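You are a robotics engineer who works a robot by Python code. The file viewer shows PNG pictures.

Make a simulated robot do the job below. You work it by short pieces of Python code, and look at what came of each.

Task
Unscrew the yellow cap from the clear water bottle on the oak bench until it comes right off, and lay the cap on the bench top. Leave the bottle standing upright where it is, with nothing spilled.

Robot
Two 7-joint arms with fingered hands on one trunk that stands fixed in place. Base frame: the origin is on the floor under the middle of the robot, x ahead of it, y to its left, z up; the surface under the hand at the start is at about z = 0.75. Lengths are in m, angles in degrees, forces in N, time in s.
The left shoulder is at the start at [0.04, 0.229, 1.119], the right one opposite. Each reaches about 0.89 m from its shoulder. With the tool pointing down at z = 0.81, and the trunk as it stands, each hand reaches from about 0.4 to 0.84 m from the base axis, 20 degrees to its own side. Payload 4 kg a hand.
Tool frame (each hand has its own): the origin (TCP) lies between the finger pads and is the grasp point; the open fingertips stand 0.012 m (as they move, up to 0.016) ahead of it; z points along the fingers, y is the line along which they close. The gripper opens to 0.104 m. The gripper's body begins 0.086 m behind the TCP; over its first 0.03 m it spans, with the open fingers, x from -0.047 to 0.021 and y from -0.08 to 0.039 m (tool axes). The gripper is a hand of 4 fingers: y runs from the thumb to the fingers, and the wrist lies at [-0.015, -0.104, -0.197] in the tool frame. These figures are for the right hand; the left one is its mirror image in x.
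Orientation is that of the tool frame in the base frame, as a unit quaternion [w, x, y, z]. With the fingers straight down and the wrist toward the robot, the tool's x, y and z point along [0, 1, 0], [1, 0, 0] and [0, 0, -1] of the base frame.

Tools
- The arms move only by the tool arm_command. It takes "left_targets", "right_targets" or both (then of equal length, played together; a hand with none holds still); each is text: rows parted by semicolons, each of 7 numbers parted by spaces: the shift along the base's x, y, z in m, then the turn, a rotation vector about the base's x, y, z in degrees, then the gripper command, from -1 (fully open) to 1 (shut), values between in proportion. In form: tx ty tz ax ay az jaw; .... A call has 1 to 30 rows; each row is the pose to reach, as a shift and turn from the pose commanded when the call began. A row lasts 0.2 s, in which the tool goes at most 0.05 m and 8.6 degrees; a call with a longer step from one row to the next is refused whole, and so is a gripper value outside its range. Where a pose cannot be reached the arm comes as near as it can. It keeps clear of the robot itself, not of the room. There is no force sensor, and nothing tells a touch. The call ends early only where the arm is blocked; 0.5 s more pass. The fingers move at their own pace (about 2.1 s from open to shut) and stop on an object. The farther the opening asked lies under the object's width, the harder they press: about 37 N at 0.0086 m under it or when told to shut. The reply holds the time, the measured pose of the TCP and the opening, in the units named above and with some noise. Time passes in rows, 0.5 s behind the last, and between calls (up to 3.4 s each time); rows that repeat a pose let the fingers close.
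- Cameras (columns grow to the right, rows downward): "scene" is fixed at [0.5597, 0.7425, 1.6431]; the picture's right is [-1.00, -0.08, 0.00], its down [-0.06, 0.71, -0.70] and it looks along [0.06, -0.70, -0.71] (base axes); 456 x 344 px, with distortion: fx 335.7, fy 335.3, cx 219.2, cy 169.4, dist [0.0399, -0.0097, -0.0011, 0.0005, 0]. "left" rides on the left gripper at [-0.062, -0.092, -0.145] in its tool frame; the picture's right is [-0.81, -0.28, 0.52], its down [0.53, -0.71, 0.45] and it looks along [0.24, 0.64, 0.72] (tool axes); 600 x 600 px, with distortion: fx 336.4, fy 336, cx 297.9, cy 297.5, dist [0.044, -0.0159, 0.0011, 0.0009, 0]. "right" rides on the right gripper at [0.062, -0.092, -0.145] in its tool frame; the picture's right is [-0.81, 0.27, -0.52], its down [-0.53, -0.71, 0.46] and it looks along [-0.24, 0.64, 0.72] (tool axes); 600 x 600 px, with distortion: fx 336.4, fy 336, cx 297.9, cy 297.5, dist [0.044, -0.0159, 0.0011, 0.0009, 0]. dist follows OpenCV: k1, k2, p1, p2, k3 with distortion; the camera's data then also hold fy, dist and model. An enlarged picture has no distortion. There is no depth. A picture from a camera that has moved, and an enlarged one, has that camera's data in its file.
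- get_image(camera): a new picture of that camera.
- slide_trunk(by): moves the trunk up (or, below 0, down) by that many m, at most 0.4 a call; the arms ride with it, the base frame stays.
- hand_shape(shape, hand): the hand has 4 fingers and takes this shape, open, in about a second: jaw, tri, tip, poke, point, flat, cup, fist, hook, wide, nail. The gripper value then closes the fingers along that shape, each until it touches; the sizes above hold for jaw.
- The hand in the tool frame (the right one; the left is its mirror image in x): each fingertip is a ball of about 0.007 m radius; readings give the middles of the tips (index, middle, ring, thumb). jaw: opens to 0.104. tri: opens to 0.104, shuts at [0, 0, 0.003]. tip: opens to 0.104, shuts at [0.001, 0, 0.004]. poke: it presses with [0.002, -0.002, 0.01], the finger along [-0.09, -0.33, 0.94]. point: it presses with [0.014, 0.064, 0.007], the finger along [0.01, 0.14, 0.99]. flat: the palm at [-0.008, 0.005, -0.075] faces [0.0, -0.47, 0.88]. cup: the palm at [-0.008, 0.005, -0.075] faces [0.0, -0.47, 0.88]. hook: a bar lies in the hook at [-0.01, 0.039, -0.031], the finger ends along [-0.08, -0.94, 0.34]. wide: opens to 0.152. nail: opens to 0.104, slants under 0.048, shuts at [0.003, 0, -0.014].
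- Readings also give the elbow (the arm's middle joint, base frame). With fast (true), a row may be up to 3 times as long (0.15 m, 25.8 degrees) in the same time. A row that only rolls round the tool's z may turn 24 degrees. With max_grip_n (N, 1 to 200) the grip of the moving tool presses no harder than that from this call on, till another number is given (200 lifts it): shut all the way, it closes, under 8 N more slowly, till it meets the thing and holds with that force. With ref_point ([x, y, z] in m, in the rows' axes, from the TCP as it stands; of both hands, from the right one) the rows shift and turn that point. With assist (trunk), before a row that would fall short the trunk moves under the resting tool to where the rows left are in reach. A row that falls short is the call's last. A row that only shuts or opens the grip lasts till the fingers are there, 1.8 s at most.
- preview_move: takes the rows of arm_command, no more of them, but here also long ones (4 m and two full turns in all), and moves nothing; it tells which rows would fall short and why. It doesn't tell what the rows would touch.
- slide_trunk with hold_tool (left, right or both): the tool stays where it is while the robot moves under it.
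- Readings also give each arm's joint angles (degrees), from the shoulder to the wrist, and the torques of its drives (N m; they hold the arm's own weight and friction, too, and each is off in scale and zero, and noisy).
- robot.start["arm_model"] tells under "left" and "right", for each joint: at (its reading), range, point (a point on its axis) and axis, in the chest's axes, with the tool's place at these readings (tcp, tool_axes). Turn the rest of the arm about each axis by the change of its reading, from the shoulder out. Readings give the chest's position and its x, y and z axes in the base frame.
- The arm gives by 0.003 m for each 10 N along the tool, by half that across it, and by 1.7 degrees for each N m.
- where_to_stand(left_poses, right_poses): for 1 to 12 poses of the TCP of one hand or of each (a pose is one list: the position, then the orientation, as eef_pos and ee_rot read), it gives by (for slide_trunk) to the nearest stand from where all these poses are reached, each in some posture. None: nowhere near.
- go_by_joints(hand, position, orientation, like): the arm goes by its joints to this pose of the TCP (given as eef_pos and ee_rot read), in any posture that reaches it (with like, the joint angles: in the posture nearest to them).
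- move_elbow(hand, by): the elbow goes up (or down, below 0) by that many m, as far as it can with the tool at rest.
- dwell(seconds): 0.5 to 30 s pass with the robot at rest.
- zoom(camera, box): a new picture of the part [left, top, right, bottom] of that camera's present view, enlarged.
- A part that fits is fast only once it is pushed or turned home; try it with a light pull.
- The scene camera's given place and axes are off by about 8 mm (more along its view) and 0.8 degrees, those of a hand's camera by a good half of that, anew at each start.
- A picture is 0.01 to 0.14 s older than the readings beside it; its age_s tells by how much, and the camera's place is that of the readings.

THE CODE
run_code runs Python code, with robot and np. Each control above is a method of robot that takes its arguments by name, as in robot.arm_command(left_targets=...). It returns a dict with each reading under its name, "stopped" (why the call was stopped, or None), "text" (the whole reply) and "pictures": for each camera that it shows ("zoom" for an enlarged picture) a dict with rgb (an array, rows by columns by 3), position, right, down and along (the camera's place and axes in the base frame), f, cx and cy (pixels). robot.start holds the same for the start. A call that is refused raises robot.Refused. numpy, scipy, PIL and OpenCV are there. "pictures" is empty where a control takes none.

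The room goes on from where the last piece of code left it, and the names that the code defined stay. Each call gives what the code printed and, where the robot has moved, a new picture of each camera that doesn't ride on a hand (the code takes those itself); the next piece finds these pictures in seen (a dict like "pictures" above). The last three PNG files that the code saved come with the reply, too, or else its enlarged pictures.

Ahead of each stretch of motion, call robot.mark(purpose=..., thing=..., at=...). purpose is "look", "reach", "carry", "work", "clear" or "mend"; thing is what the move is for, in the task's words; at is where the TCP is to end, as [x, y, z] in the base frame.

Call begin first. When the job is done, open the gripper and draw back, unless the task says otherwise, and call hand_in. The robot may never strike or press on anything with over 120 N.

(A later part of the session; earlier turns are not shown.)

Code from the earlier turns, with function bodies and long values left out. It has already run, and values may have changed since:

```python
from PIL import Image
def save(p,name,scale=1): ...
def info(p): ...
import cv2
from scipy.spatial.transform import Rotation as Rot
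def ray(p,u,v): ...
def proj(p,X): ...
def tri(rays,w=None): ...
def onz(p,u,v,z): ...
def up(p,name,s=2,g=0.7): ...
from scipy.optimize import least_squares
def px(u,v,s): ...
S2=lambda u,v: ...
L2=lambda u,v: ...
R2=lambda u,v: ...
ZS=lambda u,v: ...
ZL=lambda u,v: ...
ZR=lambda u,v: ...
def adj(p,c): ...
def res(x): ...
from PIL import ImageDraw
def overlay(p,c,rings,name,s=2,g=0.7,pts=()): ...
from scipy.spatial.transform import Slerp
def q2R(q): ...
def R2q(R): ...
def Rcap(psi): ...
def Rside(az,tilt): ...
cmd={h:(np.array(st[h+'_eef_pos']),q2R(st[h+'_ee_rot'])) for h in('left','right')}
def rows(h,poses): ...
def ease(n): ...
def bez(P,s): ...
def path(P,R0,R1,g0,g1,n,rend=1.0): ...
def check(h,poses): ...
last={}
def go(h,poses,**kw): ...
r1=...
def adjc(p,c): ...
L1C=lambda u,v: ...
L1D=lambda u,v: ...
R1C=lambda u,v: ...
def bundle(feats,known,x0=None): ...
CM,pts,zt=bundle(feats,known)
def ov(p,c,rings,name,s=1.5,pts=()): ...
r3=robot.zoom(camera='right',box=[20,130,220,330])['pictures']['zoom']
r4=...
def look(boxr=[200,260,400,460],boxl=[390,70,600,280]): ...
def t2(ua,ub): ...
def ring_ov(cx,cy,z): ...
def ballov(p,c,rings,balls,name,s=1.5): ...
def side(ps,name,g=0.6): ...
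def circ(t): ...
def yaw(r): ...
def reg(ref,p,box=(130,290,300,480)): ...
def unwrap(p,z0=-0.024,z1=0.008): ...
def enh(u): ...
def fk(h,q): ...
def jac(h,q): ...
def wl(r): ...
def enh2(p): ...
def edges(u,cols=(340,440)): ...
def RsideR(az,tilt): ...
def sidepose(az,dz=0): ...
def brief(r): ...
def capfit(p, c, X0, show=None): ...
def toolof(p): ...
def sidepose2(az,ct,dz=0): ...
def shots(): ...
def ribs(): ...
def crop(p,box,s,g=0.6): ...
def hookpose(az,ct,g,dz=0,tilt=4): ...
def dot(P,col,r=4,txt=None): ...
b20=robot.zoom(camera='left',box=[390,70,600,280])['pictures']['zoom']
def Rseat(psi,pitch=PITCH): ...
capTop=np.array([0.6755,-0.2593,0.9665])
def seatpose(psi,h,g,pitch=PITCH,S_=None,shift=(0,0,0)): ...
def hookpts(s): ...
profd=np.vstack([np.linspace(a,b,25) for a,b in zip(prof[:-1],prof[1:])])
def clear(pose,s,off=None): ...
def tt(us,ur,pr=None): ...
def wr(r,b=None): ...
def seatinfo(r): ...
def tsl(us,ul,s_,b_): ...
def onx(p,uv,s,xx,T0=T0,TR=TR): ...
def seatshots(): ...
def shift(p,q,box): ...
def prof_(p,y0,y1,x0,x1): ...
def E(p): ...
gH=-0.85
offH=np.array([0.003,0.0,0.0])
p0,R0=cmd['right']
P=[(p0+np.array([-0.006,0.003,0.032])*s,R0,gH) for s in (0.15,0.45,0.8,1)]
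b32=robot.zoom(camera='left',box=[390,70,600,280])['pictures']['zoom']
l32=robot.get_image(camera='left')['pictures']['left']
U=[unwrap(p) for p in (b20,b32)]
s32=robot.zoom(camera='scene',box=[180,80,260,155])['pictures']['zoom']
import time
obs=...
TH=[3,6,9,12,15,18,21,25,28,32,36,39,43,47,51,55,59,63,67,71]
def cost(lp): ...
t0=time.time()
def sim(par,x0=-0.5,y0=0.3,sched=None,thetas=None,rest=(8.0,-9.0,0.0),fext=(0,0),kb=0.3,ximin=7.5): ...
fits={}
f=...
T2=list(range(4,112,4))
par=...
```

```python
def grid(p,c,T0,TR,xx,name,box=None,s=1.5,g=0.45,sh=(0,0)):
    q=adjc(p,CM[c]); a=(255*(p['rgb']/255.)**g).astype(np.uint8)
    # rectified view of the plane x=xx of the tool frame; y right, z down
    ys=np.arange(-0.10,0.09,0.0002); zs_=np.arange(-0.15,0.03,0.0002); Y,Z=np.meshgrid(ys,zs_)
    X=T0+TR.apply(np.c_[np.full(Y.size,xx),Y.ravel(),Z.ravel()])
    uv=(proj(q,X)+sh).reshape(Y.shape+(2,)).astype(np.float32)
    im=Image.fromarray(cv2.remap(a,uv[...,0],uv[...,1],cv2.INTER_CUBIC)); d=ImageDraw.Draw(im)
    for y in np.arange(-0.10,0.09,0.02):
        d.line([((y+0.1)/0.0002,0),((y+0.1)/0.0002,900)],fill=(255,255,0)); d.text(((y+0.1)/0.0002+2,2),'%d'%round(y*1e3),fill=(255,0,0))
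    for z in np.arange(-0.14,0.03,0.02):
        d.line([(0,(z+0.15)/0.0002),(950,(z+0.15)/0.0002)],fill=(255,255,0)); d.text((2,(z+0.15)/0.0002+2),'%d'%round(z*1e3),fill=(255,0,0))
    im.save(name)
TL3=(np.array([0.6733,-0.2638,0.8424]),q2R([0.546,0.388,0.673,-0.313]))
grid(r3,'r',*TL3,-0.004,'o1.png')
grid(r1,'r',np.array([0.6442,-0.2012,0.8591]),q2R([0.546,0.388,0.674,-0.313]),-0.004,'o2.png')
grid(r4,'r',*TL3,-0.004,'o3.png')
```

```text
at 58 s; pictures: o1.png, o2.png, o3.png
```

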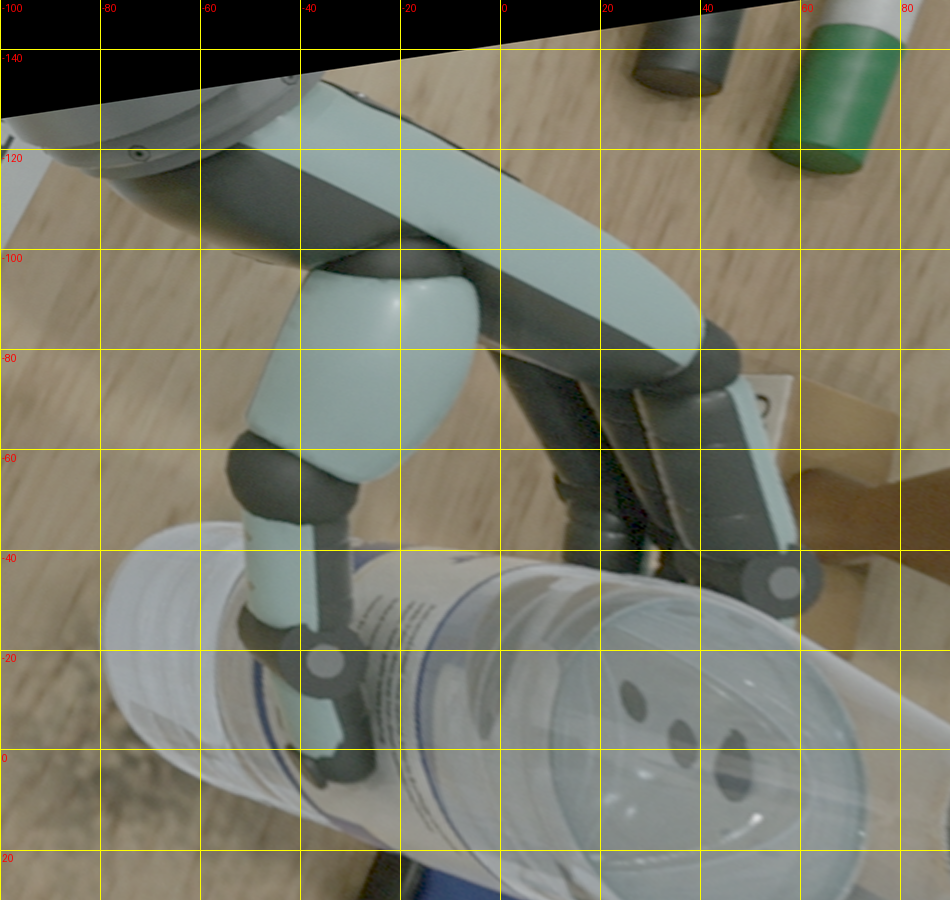

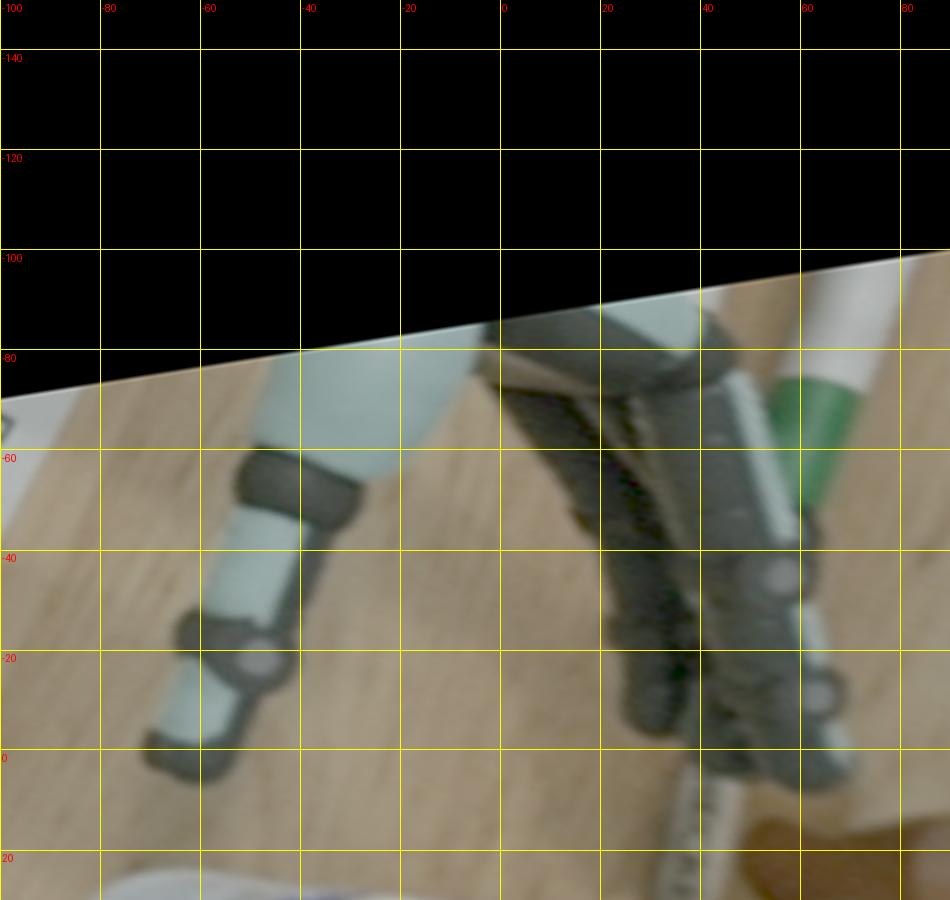

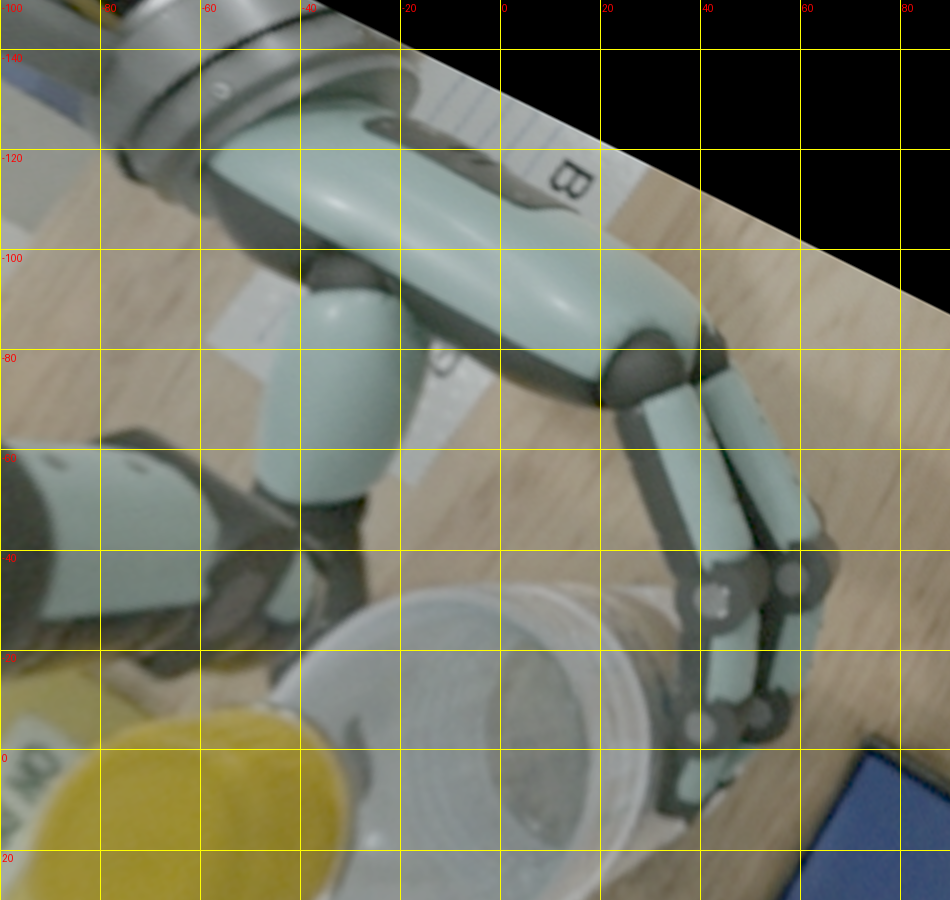

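```python
r=last['r']; cmd['left']=(np.array(r['left_eef_pos']),q2R(r['left_ee_rot']))
Lhome=(np.array([0.674,-0.2622,0.842]),q2R([0.545,0.389,0.673,-0.314]))
robot.mark(purpose='mend',thing='clear water bottle',at=list(map(float,Lhome[0])))
P=path([cmd['left'][0],Lhome[0]],cmd['left'][1],Lhome[1],1,1,3)
r=go('left',P)
l33=robot.get_image(camera='left')['pictures']['left']; ov(l33,'l',ring_ov(*capTop)+[(0.6755,-0.2593,0.757,0.032)],'o1.png')
s33=robot.zoom(camera='scene',box=[180,80,260,155])['pictures']['zoom']; ov(s33,'s',[(0.6755,-0.2593,0.9665,0.0145),(0.6755,-0.2593,0.757,0.032)],'o2.png',2)
a33=robot.get_image(camera='right')['pictures']['right']; ov(a33,'r',ring_ov(*capTop)+[(0.6755,-0.2593,0.885,0.032),(0.6755,-0.2593,0.757,0.032)],'o3.png')
```

```text
t: 59.3
left_eef_pos: [0.6734, -0.2623, 0.842]
left_ee_rot: [0.545, 0.389, 0.674, -0.314]
left_grip_width: 0.0457
left_shape: jaw
left_fingertips: [[-0.0056, 0.0331, 0.0037], [0.0107, 0.0356, 0.0037], [0.0266, 0.036, -0.0007], [-0.0003, -0.0304, 0.0026]]
left_joint angles: [52.3, -14.2, -73.7, 50.3, -36.6, -38.8, 170.1]
left_joint torques: [15.73, -6.45, 5.45, 1.95, -0.08, -0.57, -0.46]
left_elbow: [0.3034, 0.1135, 0.9291]
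right_eef_pos: [0.6842, -0.2566, 0.922]
right_ee_rot: [0.052, 0.154, 0.964, 0.211]
right_grip_width: 0.0371
right_shape: hook
right_fingertips: [[0.0085, 0.0293, -0.0182], [-0.0112, 0.0317, -0.0122], [-0.028, 0.0272, -0.0177], [0.0487, 0.0483, -0.0419]]
right_joint angles: [90.5, 43.7, -103.0, 53.0, -18.2, 60.2, 91.4]
right_joint torques: [20.35, 0.84, 6.27, -0.77, 0.84, -0.04, 0.02]
right_elbow: [0.3101, -0.4454, 1.1136]
left joints allow a turn about the tool's z of: [10.0, -90.0]
trunk travel left (down, up): [-0.326, 0.181]
chest position: [0.0159, -0.0005, 1.1186]
chest axes: [[0.9999, 0.0, -0.0133], [0.0, 1.0, 0.0], [0.0133, 0.0, 0.9999]]
at 59 s; pictures: scene, o1.png, o2.png, o3.png
```

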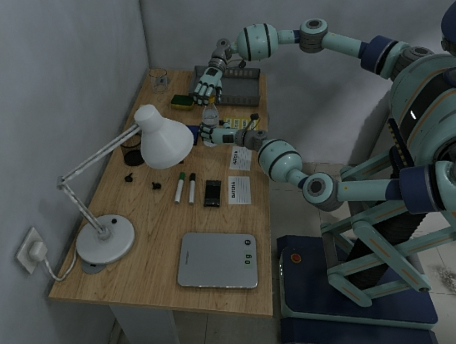

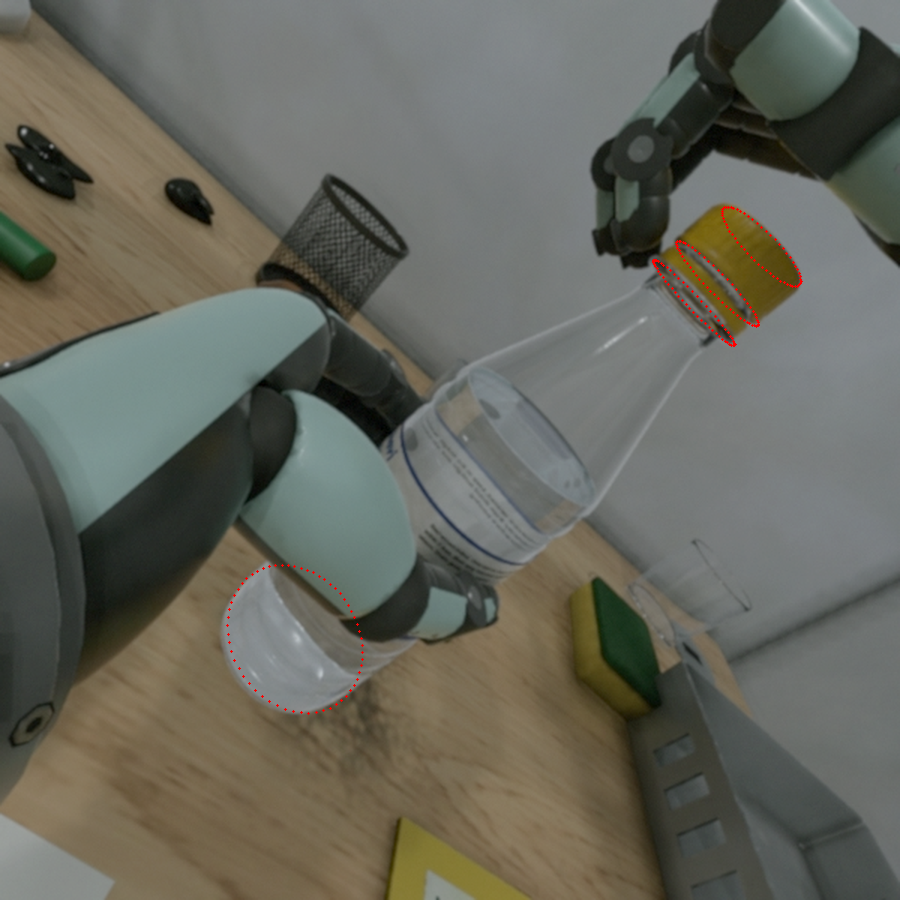

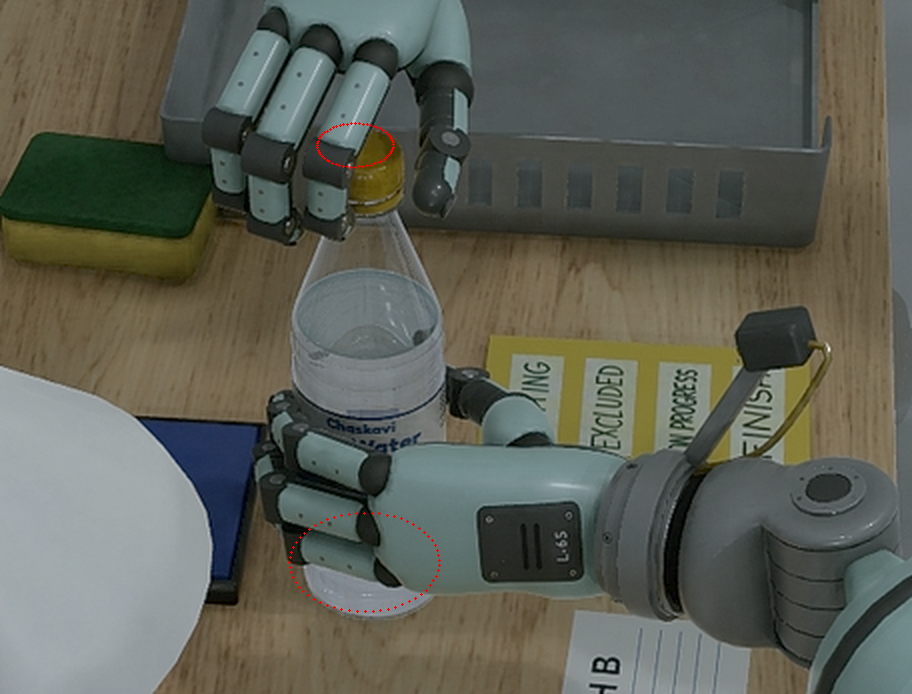

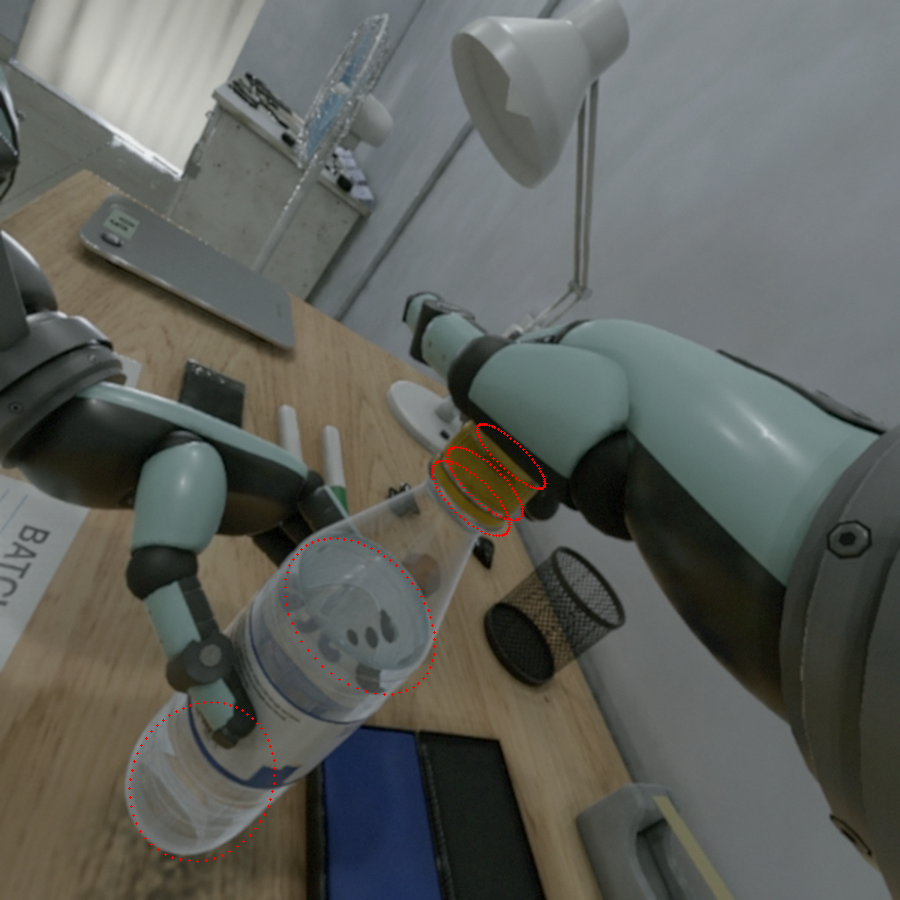

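```python
def tl(obsl):
    X,e=tri([ray(adjc(p,CM['r']),*px(*uv,1.5)) for p,uv in obsl]); return np.round(TL3[1].inv().apply(X-TL3[0]),4),np.round(e,4)
print('CMC',tl([(a33,(185,458)),(r3,(220,440)),(r4,(403,768))]))
print('meta',tl([(a33,(178,505)),(r3,(305,480)),(r4,(398,725))]))
print('MCP',tl([(a33,(162,570)),(r3,(392,548))]))
print('IP',tl([(a33,(200,660)),(r3,(527,580))]))
print('tip',tl([(a33,(233,720)),(r3,(600,580))]))
def jawpts():
    out=[]
    for x_,ch in ((0.0075,[(0.028,-0.0775),(0.047,-0.037),(0.055,-0.013),(0.058,0.003)]),(-0.0105,[(0.032,-0.0755),(0.051,-0.035),(0.057,-0.012),(0.0587,0.004)]),(-0.0275,[(0.029,-0.079),(0.049,-0.04),(0.056,-0.016),(0.059,0.0)])):
        for a,b in zip(ch[:-1],ch[1:]): out+=[(x_,*(np.array(a)+(np.array(b)-a)*u),0.008) for u in (0.5,1)]
    out+=[(0.003,-0.041,-0.052,0.011),(0.002,-0.047,-0.036,0.009),(0.001,-0.053,-0.02,0.009),(0,-0.059,0.002,0.008),(0.062,-0.092,-0.145,0.028)]
    return np.array(out)
def clearj(pose):
    H=jawpts(); X=pose[0]-offH+pose[1].apply(H[:,:3]); rz=np.c_[np.linalg.norm(X[:,:2]-capTop[:2],axis=1),X[:,2]]
    d=np.linalg.norm(rz[:,None]-profd[None],axis=2).min(1)-H[:,3]
    return round(float(d.min()),4),int(d.argmin()),round(float((X[:,2]-H[:,3]).min()),3)
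SC=np.array([0.005,-0.007,-0.0705])
for pit in (-12,-15,-18,-21): print(pit,clearj(seatpose(0,0,-1,pitch=pit,S_=SC)))
for ps in (-20,-60):
    P=[seatpose(ps,0.11,-1,pitch=-15,S_=SC)]+[seatpose(a,-0.02,-1,pitch=-15,S_=SC) for a in range(ps,100,15)]
    print(robot.preview_move(right_targets=rows('right',P))['text'])
```

```text
CMC (array([-0.0096, -0.0253, -0.0934]), array([0.0019, 0.0023, 0.0033]))
meta (array([-0.0082, -0.0309, -0.0744]), array([0.0014, 0.0019, 0.0031]))
MCP (array([-0.0026, -0.0403, -0.0536]), array([0.0001, 0.0001]))
IP (array([-0.0031, -0.038 , -0.0195]), array([0.0011, 0.0011]))
tip (array([ 0.0001, -0.0301,  0.0021]), array([0.0003, 0.0003]))
-12 (0.0086, 5, 0.872)
-15 (0.0038, 5, 0.87)
-18 (-0.0005, 5, 0.867)
-21 (-0.005, 5, 0.865)
right hand would fall short: row 1, 2, 3, 4 (row 1: joint 5, 7 at its end (1 is at the shoulder); short by 0.026 m and 32.0 degrees; another posture of the arm reaches the last pose; with assist the robot looks for a place from which the rows are in reach)
right fingertips at the last pose, as now bent (base frame): [[0.679, -0.24, 0.882], [0.698, -0.24, 0.875], [0.714, -0.245, 0.882], [0.64, -0.212, 0.901]]
right hand would fall short: row 1, 2, 3, 4, 5, 6, 7, 12 (row 1: joint 5, 7 at its end (1 is at the shoulder); short by 0.042 m and 69.0 degrees; no clear posture reaches the last pose from here; it does with the tool turned by [0.0, -29.0, 8.0] degrees about the base axes; with assist the robot looks for a place from which the rows are in reach)
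right fingertips at the last pose, as now bent (base frame): [[0.677, -0.24, 0.882], [0.696, -0.239, 0.875], [0.713, -0.242, 0.882], [0.636, -0.215, 0.901]]
at 59 s; pictures: scene
```

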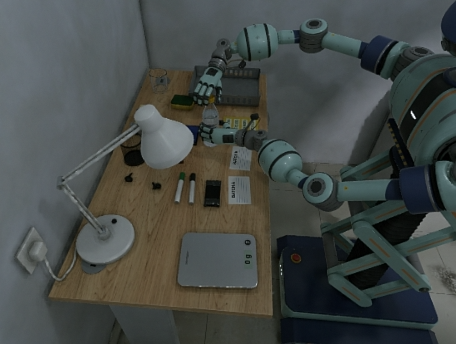

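```python
SC=np.array([0.004,-0.007,-0.0705]); PC=-14
p0,R0=cmd['right']
endC=seatpose(0,0.105,-1,pitch=PC,S_=SC)
def multi(keysR,Pb,n,g0,g1,lim=None):
    ang=np.r_[0,np.cumsum([(b*a.inv()).magnitude() for a,b in zip(keysR[:-1],keysR[1:])])]
    sl=Slerp(ang/ang[-1],Rot.concatenate(keysR))
    ss=np.arange(1,n+1)/n; ss=ss-np.sin(2*np.pi*ss)/(2*np.pi)*0.25
    return [(bez(Pb,s),sl([min(s,1)])[0],g0+(g1-g0)*s) for s in ss]
for mid in (Rseat(22,32),Rseat(15,25),Rseat(10,35)):
    P=multi([R0,mid,endC[1]],[p0,p0+[0.005,0.01,0.09],endC[0]+[0,0,0.03],endC[0]],17,gH,-1)
    pv=robot.preview_move(right_targets=rows('right',P+[seatpose(a,-0.02,-1,pitch=PC,S_=SC) for a in (0,15,30)])); print(check('right',P),pv['text'].split('\n')[0]); print([clear(p,0.07)[0] for p in P])
```

```text
(np.float64(0.0116), np.float64(7.27)) every row is in reach
[0.0057, 0.0078, 0.0146, 0.0235, 0.0326, 0.0414, 0.0493, 0.0559, 0.0592, 0.0594, 0.0577, 0.0546, 0.0504, 0.0457, 0.0406, 0.0353, 0.0298]
(np.float64(0.0116), np.float64(7.19)) right hand would fall short: row 9, 10, 11, 12, 13, 14, 15, 16, 17, 18, 19 (row 9: joint 3, 7 at its end (1 is at the shoulder); short by 0.007 m and 9.0 degrees; another posture of the arm reaches the last pose; with assist the robot looks for a place from which the rows are in reach)
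[0.0059, 0.0081, 0.0146, 0.0231, 0.0317, 0.0401, 0.0476, 0.0537, 0.0582, 0.0597, 0.058, 0.0549, 0.0507, 0.0459, 0.0407, 0.0354, 0.0298]
(np.float64(0.0116), np.float64(8.2)) every row is in reach
[0.0057, 0.0078, 0.0146, 0.0236, 0.0328, 0.0417, 0.0498, 0.0566, 0.0616, 0.0624, 0.0605, 0.057, 0.0525, 0.0472, 0.0417, 0.0358, 0.0298]
at 59 s; pictures: scene
```

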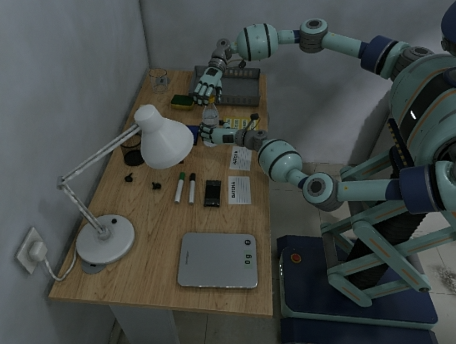

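```python
P=multi([R0,Rseat(14,36),endC[1]],[p0,p0+[0.005,0.01,0.09],endC[0]+[0,0,0.03],endC[0]],17,gH,-1)
pv=robot.preview_move(right_targets=rows('right',P+[seatpose(a,-0.02,-1,pitch=PC,S_=SC) for a in (0,15,30)])); print(check('right',P),pv['text'].split('\n')[0])
S=SC
if 'every row is in reach' in pv['text'] and check('right',P)[1]<8.6:
    robot.mark(purpose='reach',thing='yellow cap',at=list(map(float,seatpose(0,0,-1,pitch=PC)[0])))
    r=go('right',P)
    if not r['stopped']:
        r=robot.hand_shape(shape='jaw',hand='right'); last['r']=r; print(r['right_fingertips']); seatinfo(r)
        T0=np.array(r['right_eef_pos']); TR=q2R(r['right_ee_rot']); sn=T0+TR.apply(S)
        err=np.array([capTop[0],capTop[1],0])-[sn[0],sn[1],0]; print('err',err)
        if np.linalg.norm(err)<0.008:
            offH=offH+err
            e=seatpose(0,0.018,-1,pitch=PC)
            r=go('right',path([cmd['right'][0],e[0]],e[1],e[1],-1,-1,6)); seatinfo(r)
T0=np.array(r['right_eef_pos']); TR=q2R(r['right_ee_rot']); sn=T0+TR.apply(S); tips=T0+TR.apply(r['right_fingertips'])
a34=robot.get_image(camera='right')['pictures']['right']; b34=robot.zoom(camera='left',box=[330,0,600,330])['pictures']['zoom']; s34=robot.zoom(camera='scene',box=[180,72,240,125])['pictures']['zoom']
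rg=[(sn[0],sn[1],sn[2],0.0145)]+ring_ov(*capTop)
ballov(a34,'r',rg,tips,'o1.png'); ballov(b34,'l',rg,tips,'o2.png'); ballov(s34,'s',rg,tips,'o3.png',2)
```

```text
(np.float64(0.0116), np.float64(7.95)) every row is in reach
t: 64.0
left_eef_pos: [0.6737, -0.2631, 0.8412]
left_ee_rot: [0.546, 0.39, 0.672, -0.314]
left_grip_width: 0.0457
left_shape: jaw
left_fingertips: [[-0.0056, 0.0331, 0.0037], [0.0107, 0.0356, 0.0037], [0.0272, 0.0352, -0.0001], [-0.0018, -0.0307, 0.0033]]
left_joint angles: [52.4, -13.9, -73.6, 50.7, -36.4, -38.6, 169.8]
left_joint torques: [14.96, -8.04, 4.71, 2.24, 0.11, -0.23, -0.25]
left_elbow: [0.3032, 0.12, 0.9244]
right_eef_pos: [0.671, -0.2644, 0.9959]
right_ee_rot: [-0.086, 0.703, 0.702, -0.08]
right_grip_width: 0.0397
right_shape: hook
right_fingertips: [[0.0082, 0.0332, -0.0168], [-0.0107, 0.0362, -0.0097], [-0.0284, 0.0317, -0.0154], [0.0487, 0.0483, -0.0419]]
right_joint angles: [118.3, 35.3, -123.0, 71.8, 104.4, -62.2, 32.2]
right_joint torques: [20.57, -2.87, 6.33, -3.11, -0.28, 0.42, 0.11]
right_elbow: [0.3092, -0.4084, 1.2429]
right joints allow a turn about the tool's z of: [80.0, -60.0]
trunk travel left (down, up): [-0.326, 0.181]
chest position: [0.0154, -0.0008, 1.117]
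chest axes: [[0.9999, 0.0, -0.0133], [0.0, 1.0, 0.0], [0.0133, 0.0, 0.9999]]
[[0.0059, 0.0557, 0.0041], [-0.0107, 0.0583, 0.004], [-0.0272, 0.0567, -0.0003], [0.0059, -0.0567, 0.0027]]
seat [ 0.6806 -0.2609  1.0661] cmd seat [ 0.6755 -0.2593  1.0715] rot err [ 0.47 -0.52 -0.14]
F,Tz (array([ 4.43, -1.51,  1.45,  0.05]), array([ 3.61, -5.93, -2.31, -4.  , -0.28,  0.26, -0.03]))
[[0.0059, 0.0557, 0.0041], [-0.0107, 0.0583, 0.004], [-0.0272, 0.0567, -0.0003], [0.0059, -0.0567, 0.0027]]
err [-0.00513134  0.00160282  0.        ]
t: 66.9
left_eef_pos: [0.6734, -0.2634, 0.8412]
left_ee_rot: [0.546, 0.39, 0.672, -0.314]
left_grip_width: 0.0457
left_shape: jaw
left_fingertips: [[-0.0056, 0.0331, 0.0037], [0.0107, 0.0356, 0.0037], [0.0272, 0.0352, -0.0001], [-0.0006, -0.0316, 0.0032]]
left_joint angles: [52.2, -14.1, -73.7, 50.1, -37.0, -38.3, 170.4]
left_joint torques: [14.98, -7.53, 4.71, 2.12, 0.15, -0.31, -0.28]
left_elbow: [0.3036, 0.1192, 0.9255]
right_eef_pos: [0.664, -0.2634, 0.9094]
right_ee_rot: [-0.087, 0.703, 0.702, -0.081]
right_grip_width: 0.1028
right_shape: jaw
right_fingertips: [[0.0058, 0.0545, 0.0039], [-0.0109, 0.0586, 0.0041], [-0.0263, 0.0601, 0.0001], [-0.0003, -0.0597, 0.0015]]
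right_joint angles: [111.3, 36.6, -125.1, 76.3, 97.8, -53.6, 38.0]
right_joint torques: [20.58, -1.95, 6.47, -2.65, -0.23, 0.28, 0.03]
right_elbow: [0.3177, -0.4131, 1.2102]
right joints allow a turn about the tool's z of: [90.0, -60.0]
trunk travel left (down, up): [-0.326, 0.181]
chest position: [0.0161, 0.0001, 1.1208]
chest axes: [[0.9999, 0.0, -0.0133], [0.0, 1.0, -0.0001], [0.0133, 0.0001, 0.9999]]
seat [ 0.6738 -0.26    0.9796] cmd seat [ 0.6755 -0.2593  0.9845] rot err [ 0.47 -0.36 -0.14]
F,Tz (array([ 4.48, -1.75,  0.43,  0.05]), array([ 3.88, -4.7 , -2.33, -3.09, -0.33,  0.18, -0.01]))
[[0.0058, 0.0545, 0.0039], [-0.0109, 0.0586, 0.0041], [-0.0263, 0.0601, 0.0001], [-0.0003, -0.0597, 0.0015]]
at 67 s; pictures: scene, o1.png, o2.png, o3.png
```

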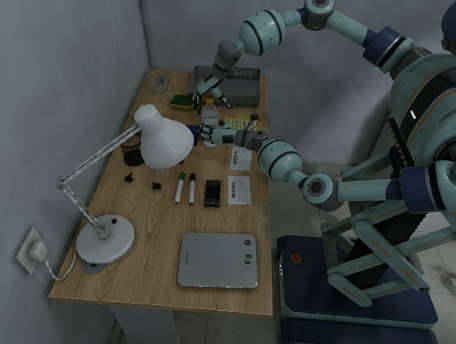

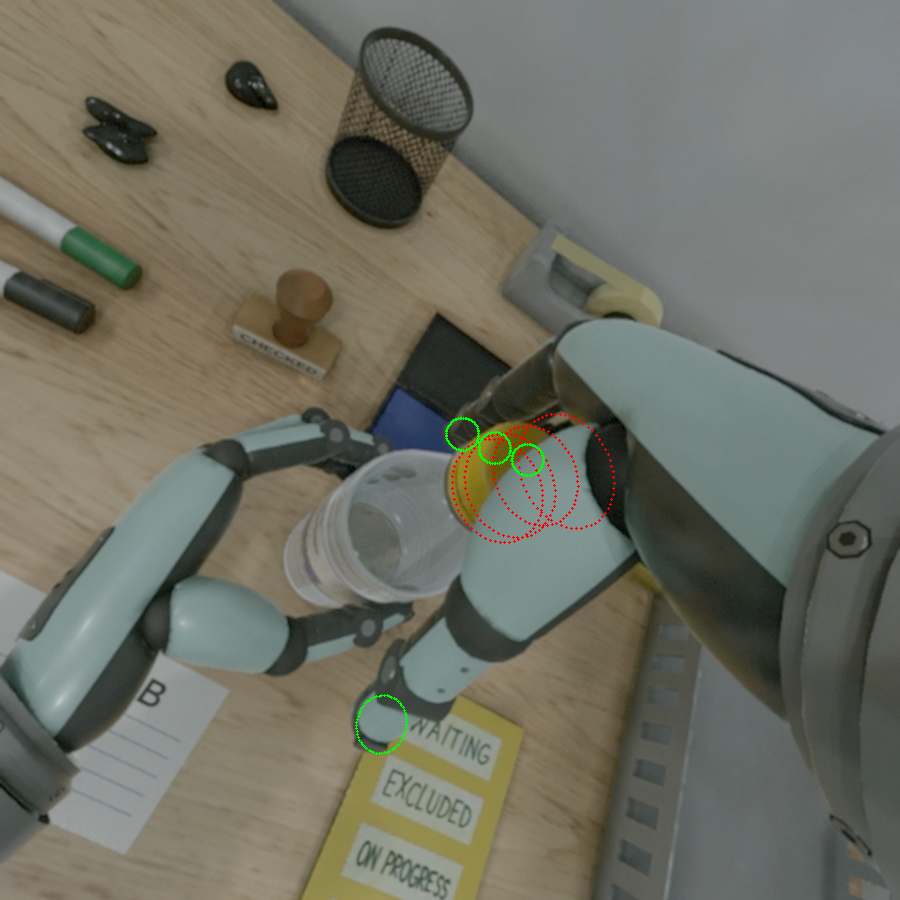

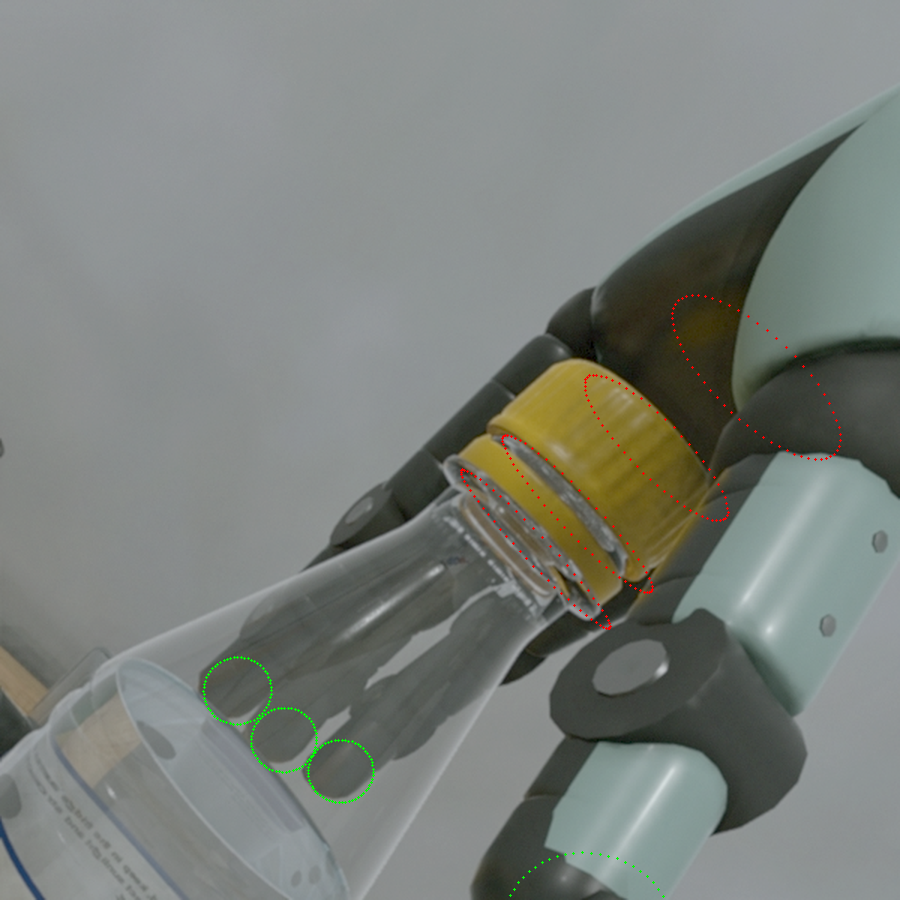

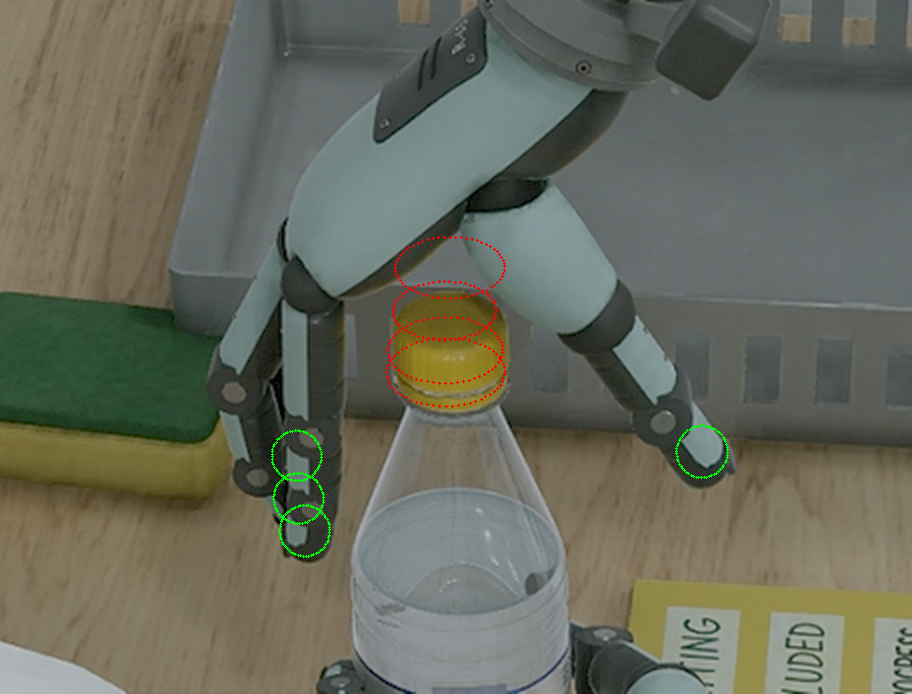

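```python
base_tq=np.array(r['right_joint torques']); pre2=r
offH=offH+np.array([0.0,0.003,0.005])   # now the commanded seat height equals the measured one
def cp(psi,h): return seatpose(psi,h,-1,pitch=PC)
robot.mark(purpose='work',thing='yellow cap',at=list(map(float,cp(0,0)[0])))
def safe_go(P,**kw):
    r=go('right',P,**kw)
    if r['stopped']:
        for h in('left','right'): cmd[h]=(np.array(r[h+'_eef_pos']),q2R(r[h+'_ee_rot']))
    return r
r=safe_go([cp(0,h) for h in (0.008,0.002,-0.004,-0.009)]); seatinfo(r)
def cshots():
    a=robot.zoom(camera='right',box=[260,220,460,420])['pictures']['zoom']; b=robot.zoom(camera='left',box=[390,70,600,280])['pictures']['zoom']; s=robot.zoom(camera='scene',box=[180,78,240,125])['pictures']['zoom']
    up(a,'o1.png',1.5,0.5); up(b,'o2.png',1.5,0.5); up(s,'o3.png',2,0.55); return a,b,s
a35,b35,s35=cshots()
```

```text
t: 67.9
left_eef_pos: [0.6734, -0.2631, 0.8413]
left_ee_rot: [0.546, 0.39, 0.672, -0.314]
left_grip_width: 0.0457
left_shape: jaw
left_fingertips: [[-0.0056, 0.0331, 0.0037], [0.0107, 0.0356, 0.0037], [0.0272, 0.0352, -0.0001], [-0.0006, -0.0316, 0.0032]]
left_joint angles: [52.3, -14.1, -73.6, 49.8, -37.0, -38.2, 170.5]
left_joint torques: [15.54, -8.39, 4.76, 2.62, 0.06, -0.19, -0.3]
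left_elbow: [0.3019, 0.1178, 0.9263]
right_eef_pos: [0.6649, -0.26, 0.8933]
right_ee_rot: [-0.086, 0.703, 0.702, -0.077]
right_grip_width: 0.1028
right_shape: jaw
right_fingertips: [[0.0058, 0.0545, 0.0039], [-0.0109, 0.0586, 0.0041], [-0.0263, 0.0601, 0.0001], [-0.0003, -0.0597, 0.0015]]
right_joint angles: [108.5, 37.0, -123.0, 76.5, 94.7, -52.9, 39.7]
right_joint torques: [14.75, -2.7, 3.52, -1.81, -0.41, 0.19, 0.06]
right_elbow: [0.3246, -0.4131, 1.197]
right joints allow a turn about the tool's z of: [90.0, -60.0]
trunk travel left (down, up): [-0.326, 0.181]
chest position: [0.0132, 0.0007, 1.1203]
chest axes: [[0.9999, 0.0, -0.0122], [0.0, 1.0, -0.0002], [0.0122, 0.0002, 0.9999]]
seat [ 0.6742 -0.2569  0.9636] cmd seat [ 0.6755 -0.2593  0.9575] rot err [ 0.71 -0.76 -0.17]
F,Tz (array([  5.21,   0.88, -10.56,  -0.  ]), array([-5.83, -0.75, -2.95,  0.84, -0.18, -0.09,  0.03]))
[[0.0058, 0.0545, 0.0039], [-0.0109, 0.0586, 0.0041], [-0.0263, 0.0601, 0.0001], [-0.0003, -0.0597, 0.0015]]
at 68 s; pictures: scene, o1.png, o2.png, o3.png
```

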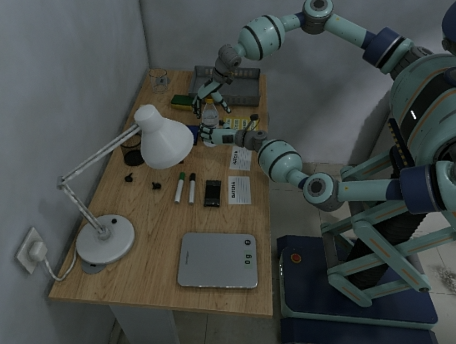

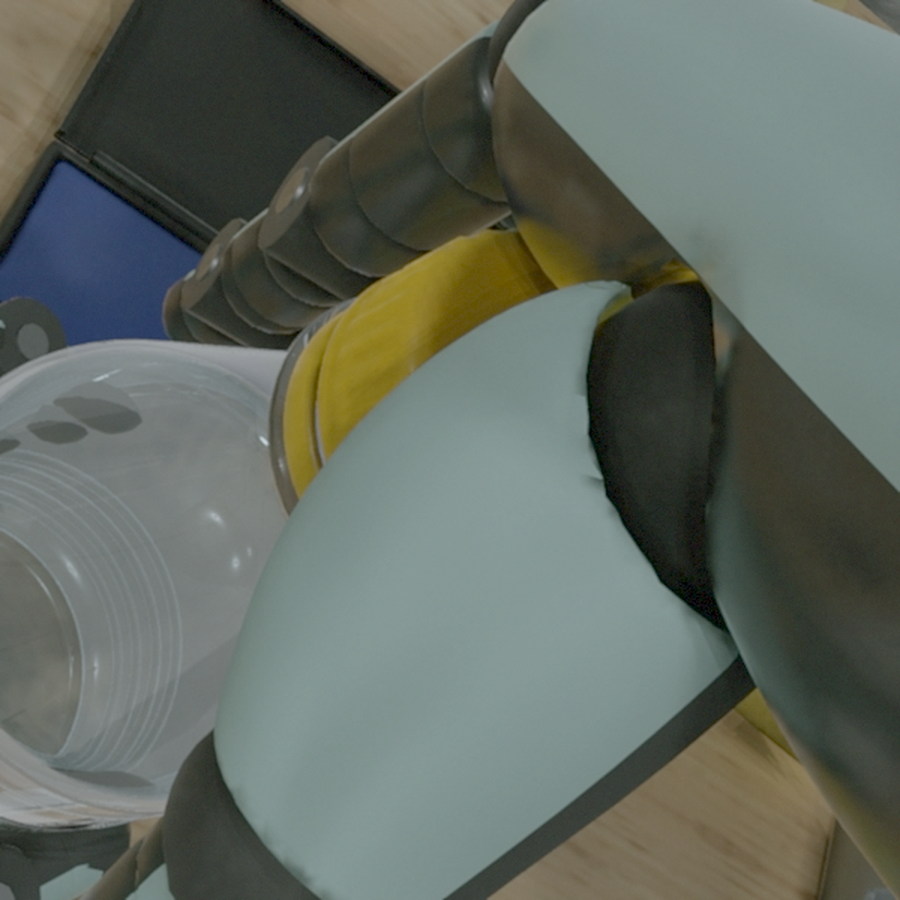

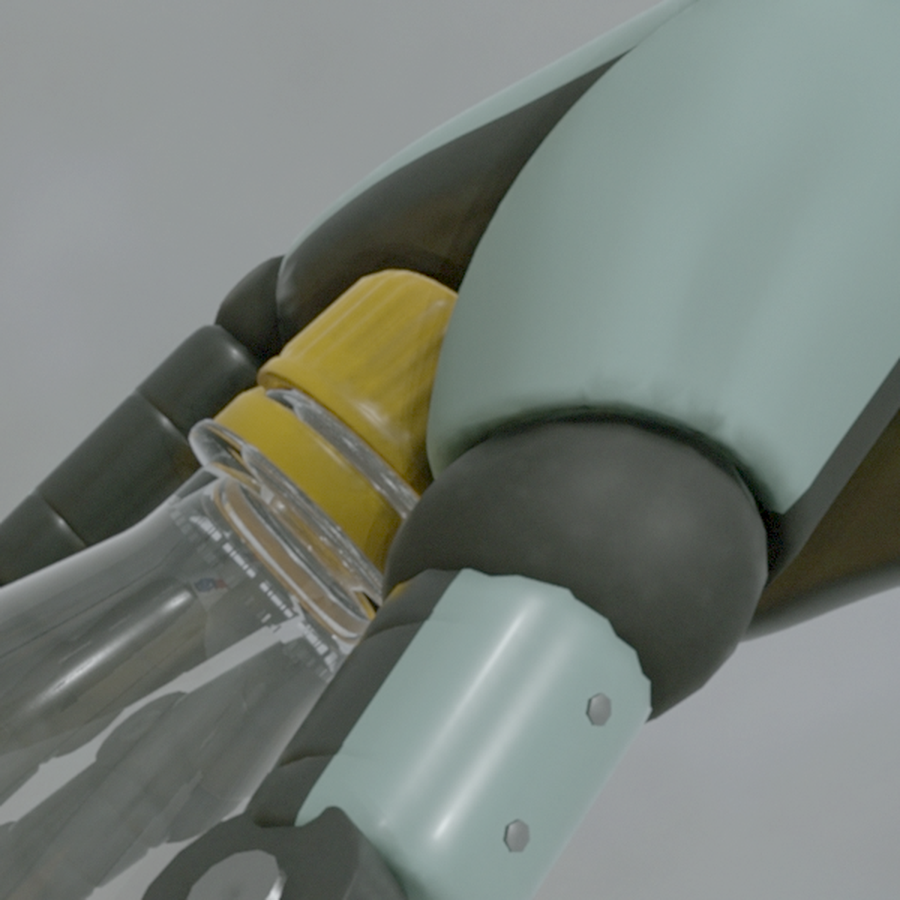

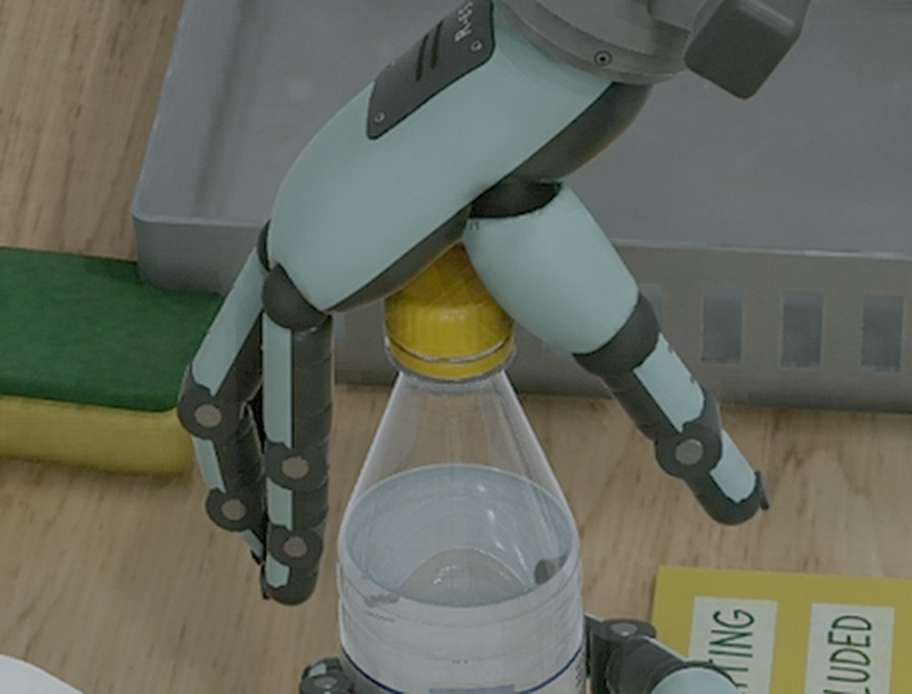

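```python
import inspect
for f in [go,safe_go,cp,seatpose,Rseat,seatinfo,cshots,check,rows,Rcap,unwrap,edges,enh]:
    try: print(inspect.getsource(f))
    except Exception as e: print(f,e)
print(cmd)
print(last['r']['text'])
cshots()
```

```text
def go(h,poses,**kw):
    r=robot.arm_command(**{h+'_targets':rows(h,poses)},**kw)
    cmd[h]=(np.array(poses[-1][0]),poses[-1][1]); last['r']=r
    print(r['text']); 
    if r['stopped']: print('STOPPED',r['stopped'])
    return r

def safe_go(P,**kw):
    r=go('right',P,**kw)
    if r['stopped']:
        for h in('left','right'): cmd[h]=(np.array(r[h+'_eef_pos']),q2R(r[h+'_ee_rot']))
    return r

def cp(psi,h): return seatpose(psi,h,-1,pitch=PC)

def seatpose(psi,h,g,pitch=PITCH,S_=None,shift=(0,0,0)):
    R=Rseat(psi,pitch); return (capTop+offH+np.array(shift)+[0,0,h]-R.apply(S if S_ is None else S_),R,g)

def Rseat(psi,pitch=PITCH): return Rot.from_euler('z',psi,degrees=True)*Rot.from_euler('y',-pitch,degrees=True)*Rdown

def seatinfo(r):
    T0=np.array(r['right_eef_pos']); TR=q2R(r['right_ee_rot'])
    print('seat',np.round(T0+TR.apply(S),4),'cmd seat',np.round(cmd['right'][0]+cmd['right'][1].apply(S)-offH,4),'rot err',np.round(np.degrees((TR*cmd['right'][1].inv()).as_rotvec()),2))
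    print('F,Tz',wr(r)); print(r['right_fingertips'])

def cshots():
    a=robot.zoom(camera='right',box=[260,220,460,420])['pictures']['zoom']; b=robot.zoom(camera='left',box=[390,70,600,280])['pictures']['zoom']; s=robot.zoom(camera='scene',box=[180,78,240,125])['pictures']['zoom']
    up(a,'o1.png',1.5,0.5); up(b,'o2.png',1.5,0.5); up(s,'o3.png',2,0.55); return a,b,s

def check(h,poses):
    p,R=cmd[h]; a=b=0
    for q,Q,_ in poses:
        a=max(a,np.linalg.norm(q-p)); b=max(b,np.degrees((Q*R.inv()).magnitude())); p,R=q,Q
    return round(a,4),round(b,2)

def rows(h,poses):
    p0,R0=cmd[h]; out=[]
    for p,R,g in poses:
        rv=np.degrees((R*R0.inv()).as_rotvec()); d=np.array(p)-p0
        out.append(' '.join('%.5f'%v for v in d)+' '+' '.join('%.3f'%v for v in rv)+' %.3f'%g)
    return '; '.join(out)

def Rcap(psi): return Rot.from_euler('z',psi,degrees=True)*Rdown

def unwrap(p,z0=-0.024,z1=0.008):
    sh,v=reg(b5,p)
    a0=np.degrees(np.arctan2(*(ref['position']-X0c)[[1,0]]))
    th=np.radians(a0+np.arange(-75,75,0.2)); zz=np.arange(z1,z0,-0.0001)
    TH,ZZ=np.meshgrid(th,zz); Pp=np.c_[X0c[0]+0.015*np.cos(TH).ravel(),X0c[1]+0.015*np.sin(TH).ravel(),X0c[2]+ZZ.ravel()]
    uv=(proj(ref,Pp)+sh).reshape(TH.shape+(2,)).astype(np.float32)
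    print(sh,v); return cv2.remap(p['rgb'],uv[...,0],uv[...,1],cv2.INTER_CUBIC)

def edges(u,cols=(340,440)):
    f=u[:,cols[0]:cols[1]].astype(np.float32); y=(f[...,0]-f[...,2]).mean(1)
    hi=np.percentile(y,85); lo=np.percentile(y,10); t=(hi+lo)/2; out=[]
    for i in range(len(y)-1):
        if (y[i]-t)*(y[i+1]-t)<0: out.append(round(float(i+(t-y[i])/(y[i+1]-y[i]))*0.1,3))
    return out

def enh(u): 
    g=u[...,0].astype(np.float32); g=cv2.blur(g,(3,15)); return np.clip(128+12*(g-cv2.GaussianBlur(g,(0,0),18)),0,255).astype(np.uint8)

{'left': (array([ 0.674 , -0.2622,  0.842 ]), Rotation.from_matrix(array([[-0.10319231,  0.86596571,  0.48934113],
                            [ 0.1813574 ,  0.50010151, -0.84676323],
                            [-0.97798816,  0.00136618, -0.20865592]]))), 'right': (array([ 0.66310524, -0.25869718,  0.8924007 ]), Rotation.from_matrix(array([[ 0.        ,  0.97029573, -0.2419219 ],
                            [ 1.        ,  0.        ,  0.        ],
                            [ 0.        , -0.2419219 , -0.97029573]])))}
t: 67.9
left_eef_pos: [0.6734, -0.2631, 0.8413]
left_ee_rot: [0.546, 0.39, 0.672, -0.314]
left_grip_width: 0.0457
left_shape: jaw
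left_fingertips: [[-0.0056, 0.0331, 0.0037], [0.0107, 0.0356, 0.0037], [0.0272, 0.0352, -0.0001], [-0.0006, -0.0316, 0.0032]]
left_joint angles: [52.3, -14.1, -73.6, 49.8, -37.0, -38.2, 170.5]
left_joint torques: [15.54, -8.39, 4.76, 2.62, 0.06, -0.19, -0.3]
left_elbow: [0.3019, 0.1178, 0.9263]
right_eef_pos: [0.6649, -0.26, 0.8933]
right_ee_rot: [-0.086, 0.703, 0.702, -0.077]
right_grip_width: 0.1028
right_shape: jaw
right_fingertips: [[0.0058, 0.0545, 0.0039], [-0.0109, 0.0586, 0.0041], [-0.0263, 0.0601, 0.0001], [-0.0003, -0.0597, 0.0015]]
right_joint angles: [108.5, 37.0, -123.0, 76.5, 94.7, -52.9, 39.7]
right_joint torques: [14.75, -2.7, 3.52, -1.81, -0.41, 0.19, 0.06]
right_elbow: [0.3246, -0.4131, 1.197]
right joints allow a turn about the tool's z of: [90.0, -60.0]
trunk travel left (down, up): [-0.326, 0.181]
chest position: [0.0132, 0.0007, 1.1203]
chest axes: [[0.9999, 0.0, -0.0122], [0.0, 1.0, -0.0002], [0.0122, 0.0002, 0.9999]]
at 68 s; pictures: o1.png, o2.png, o3.png
```

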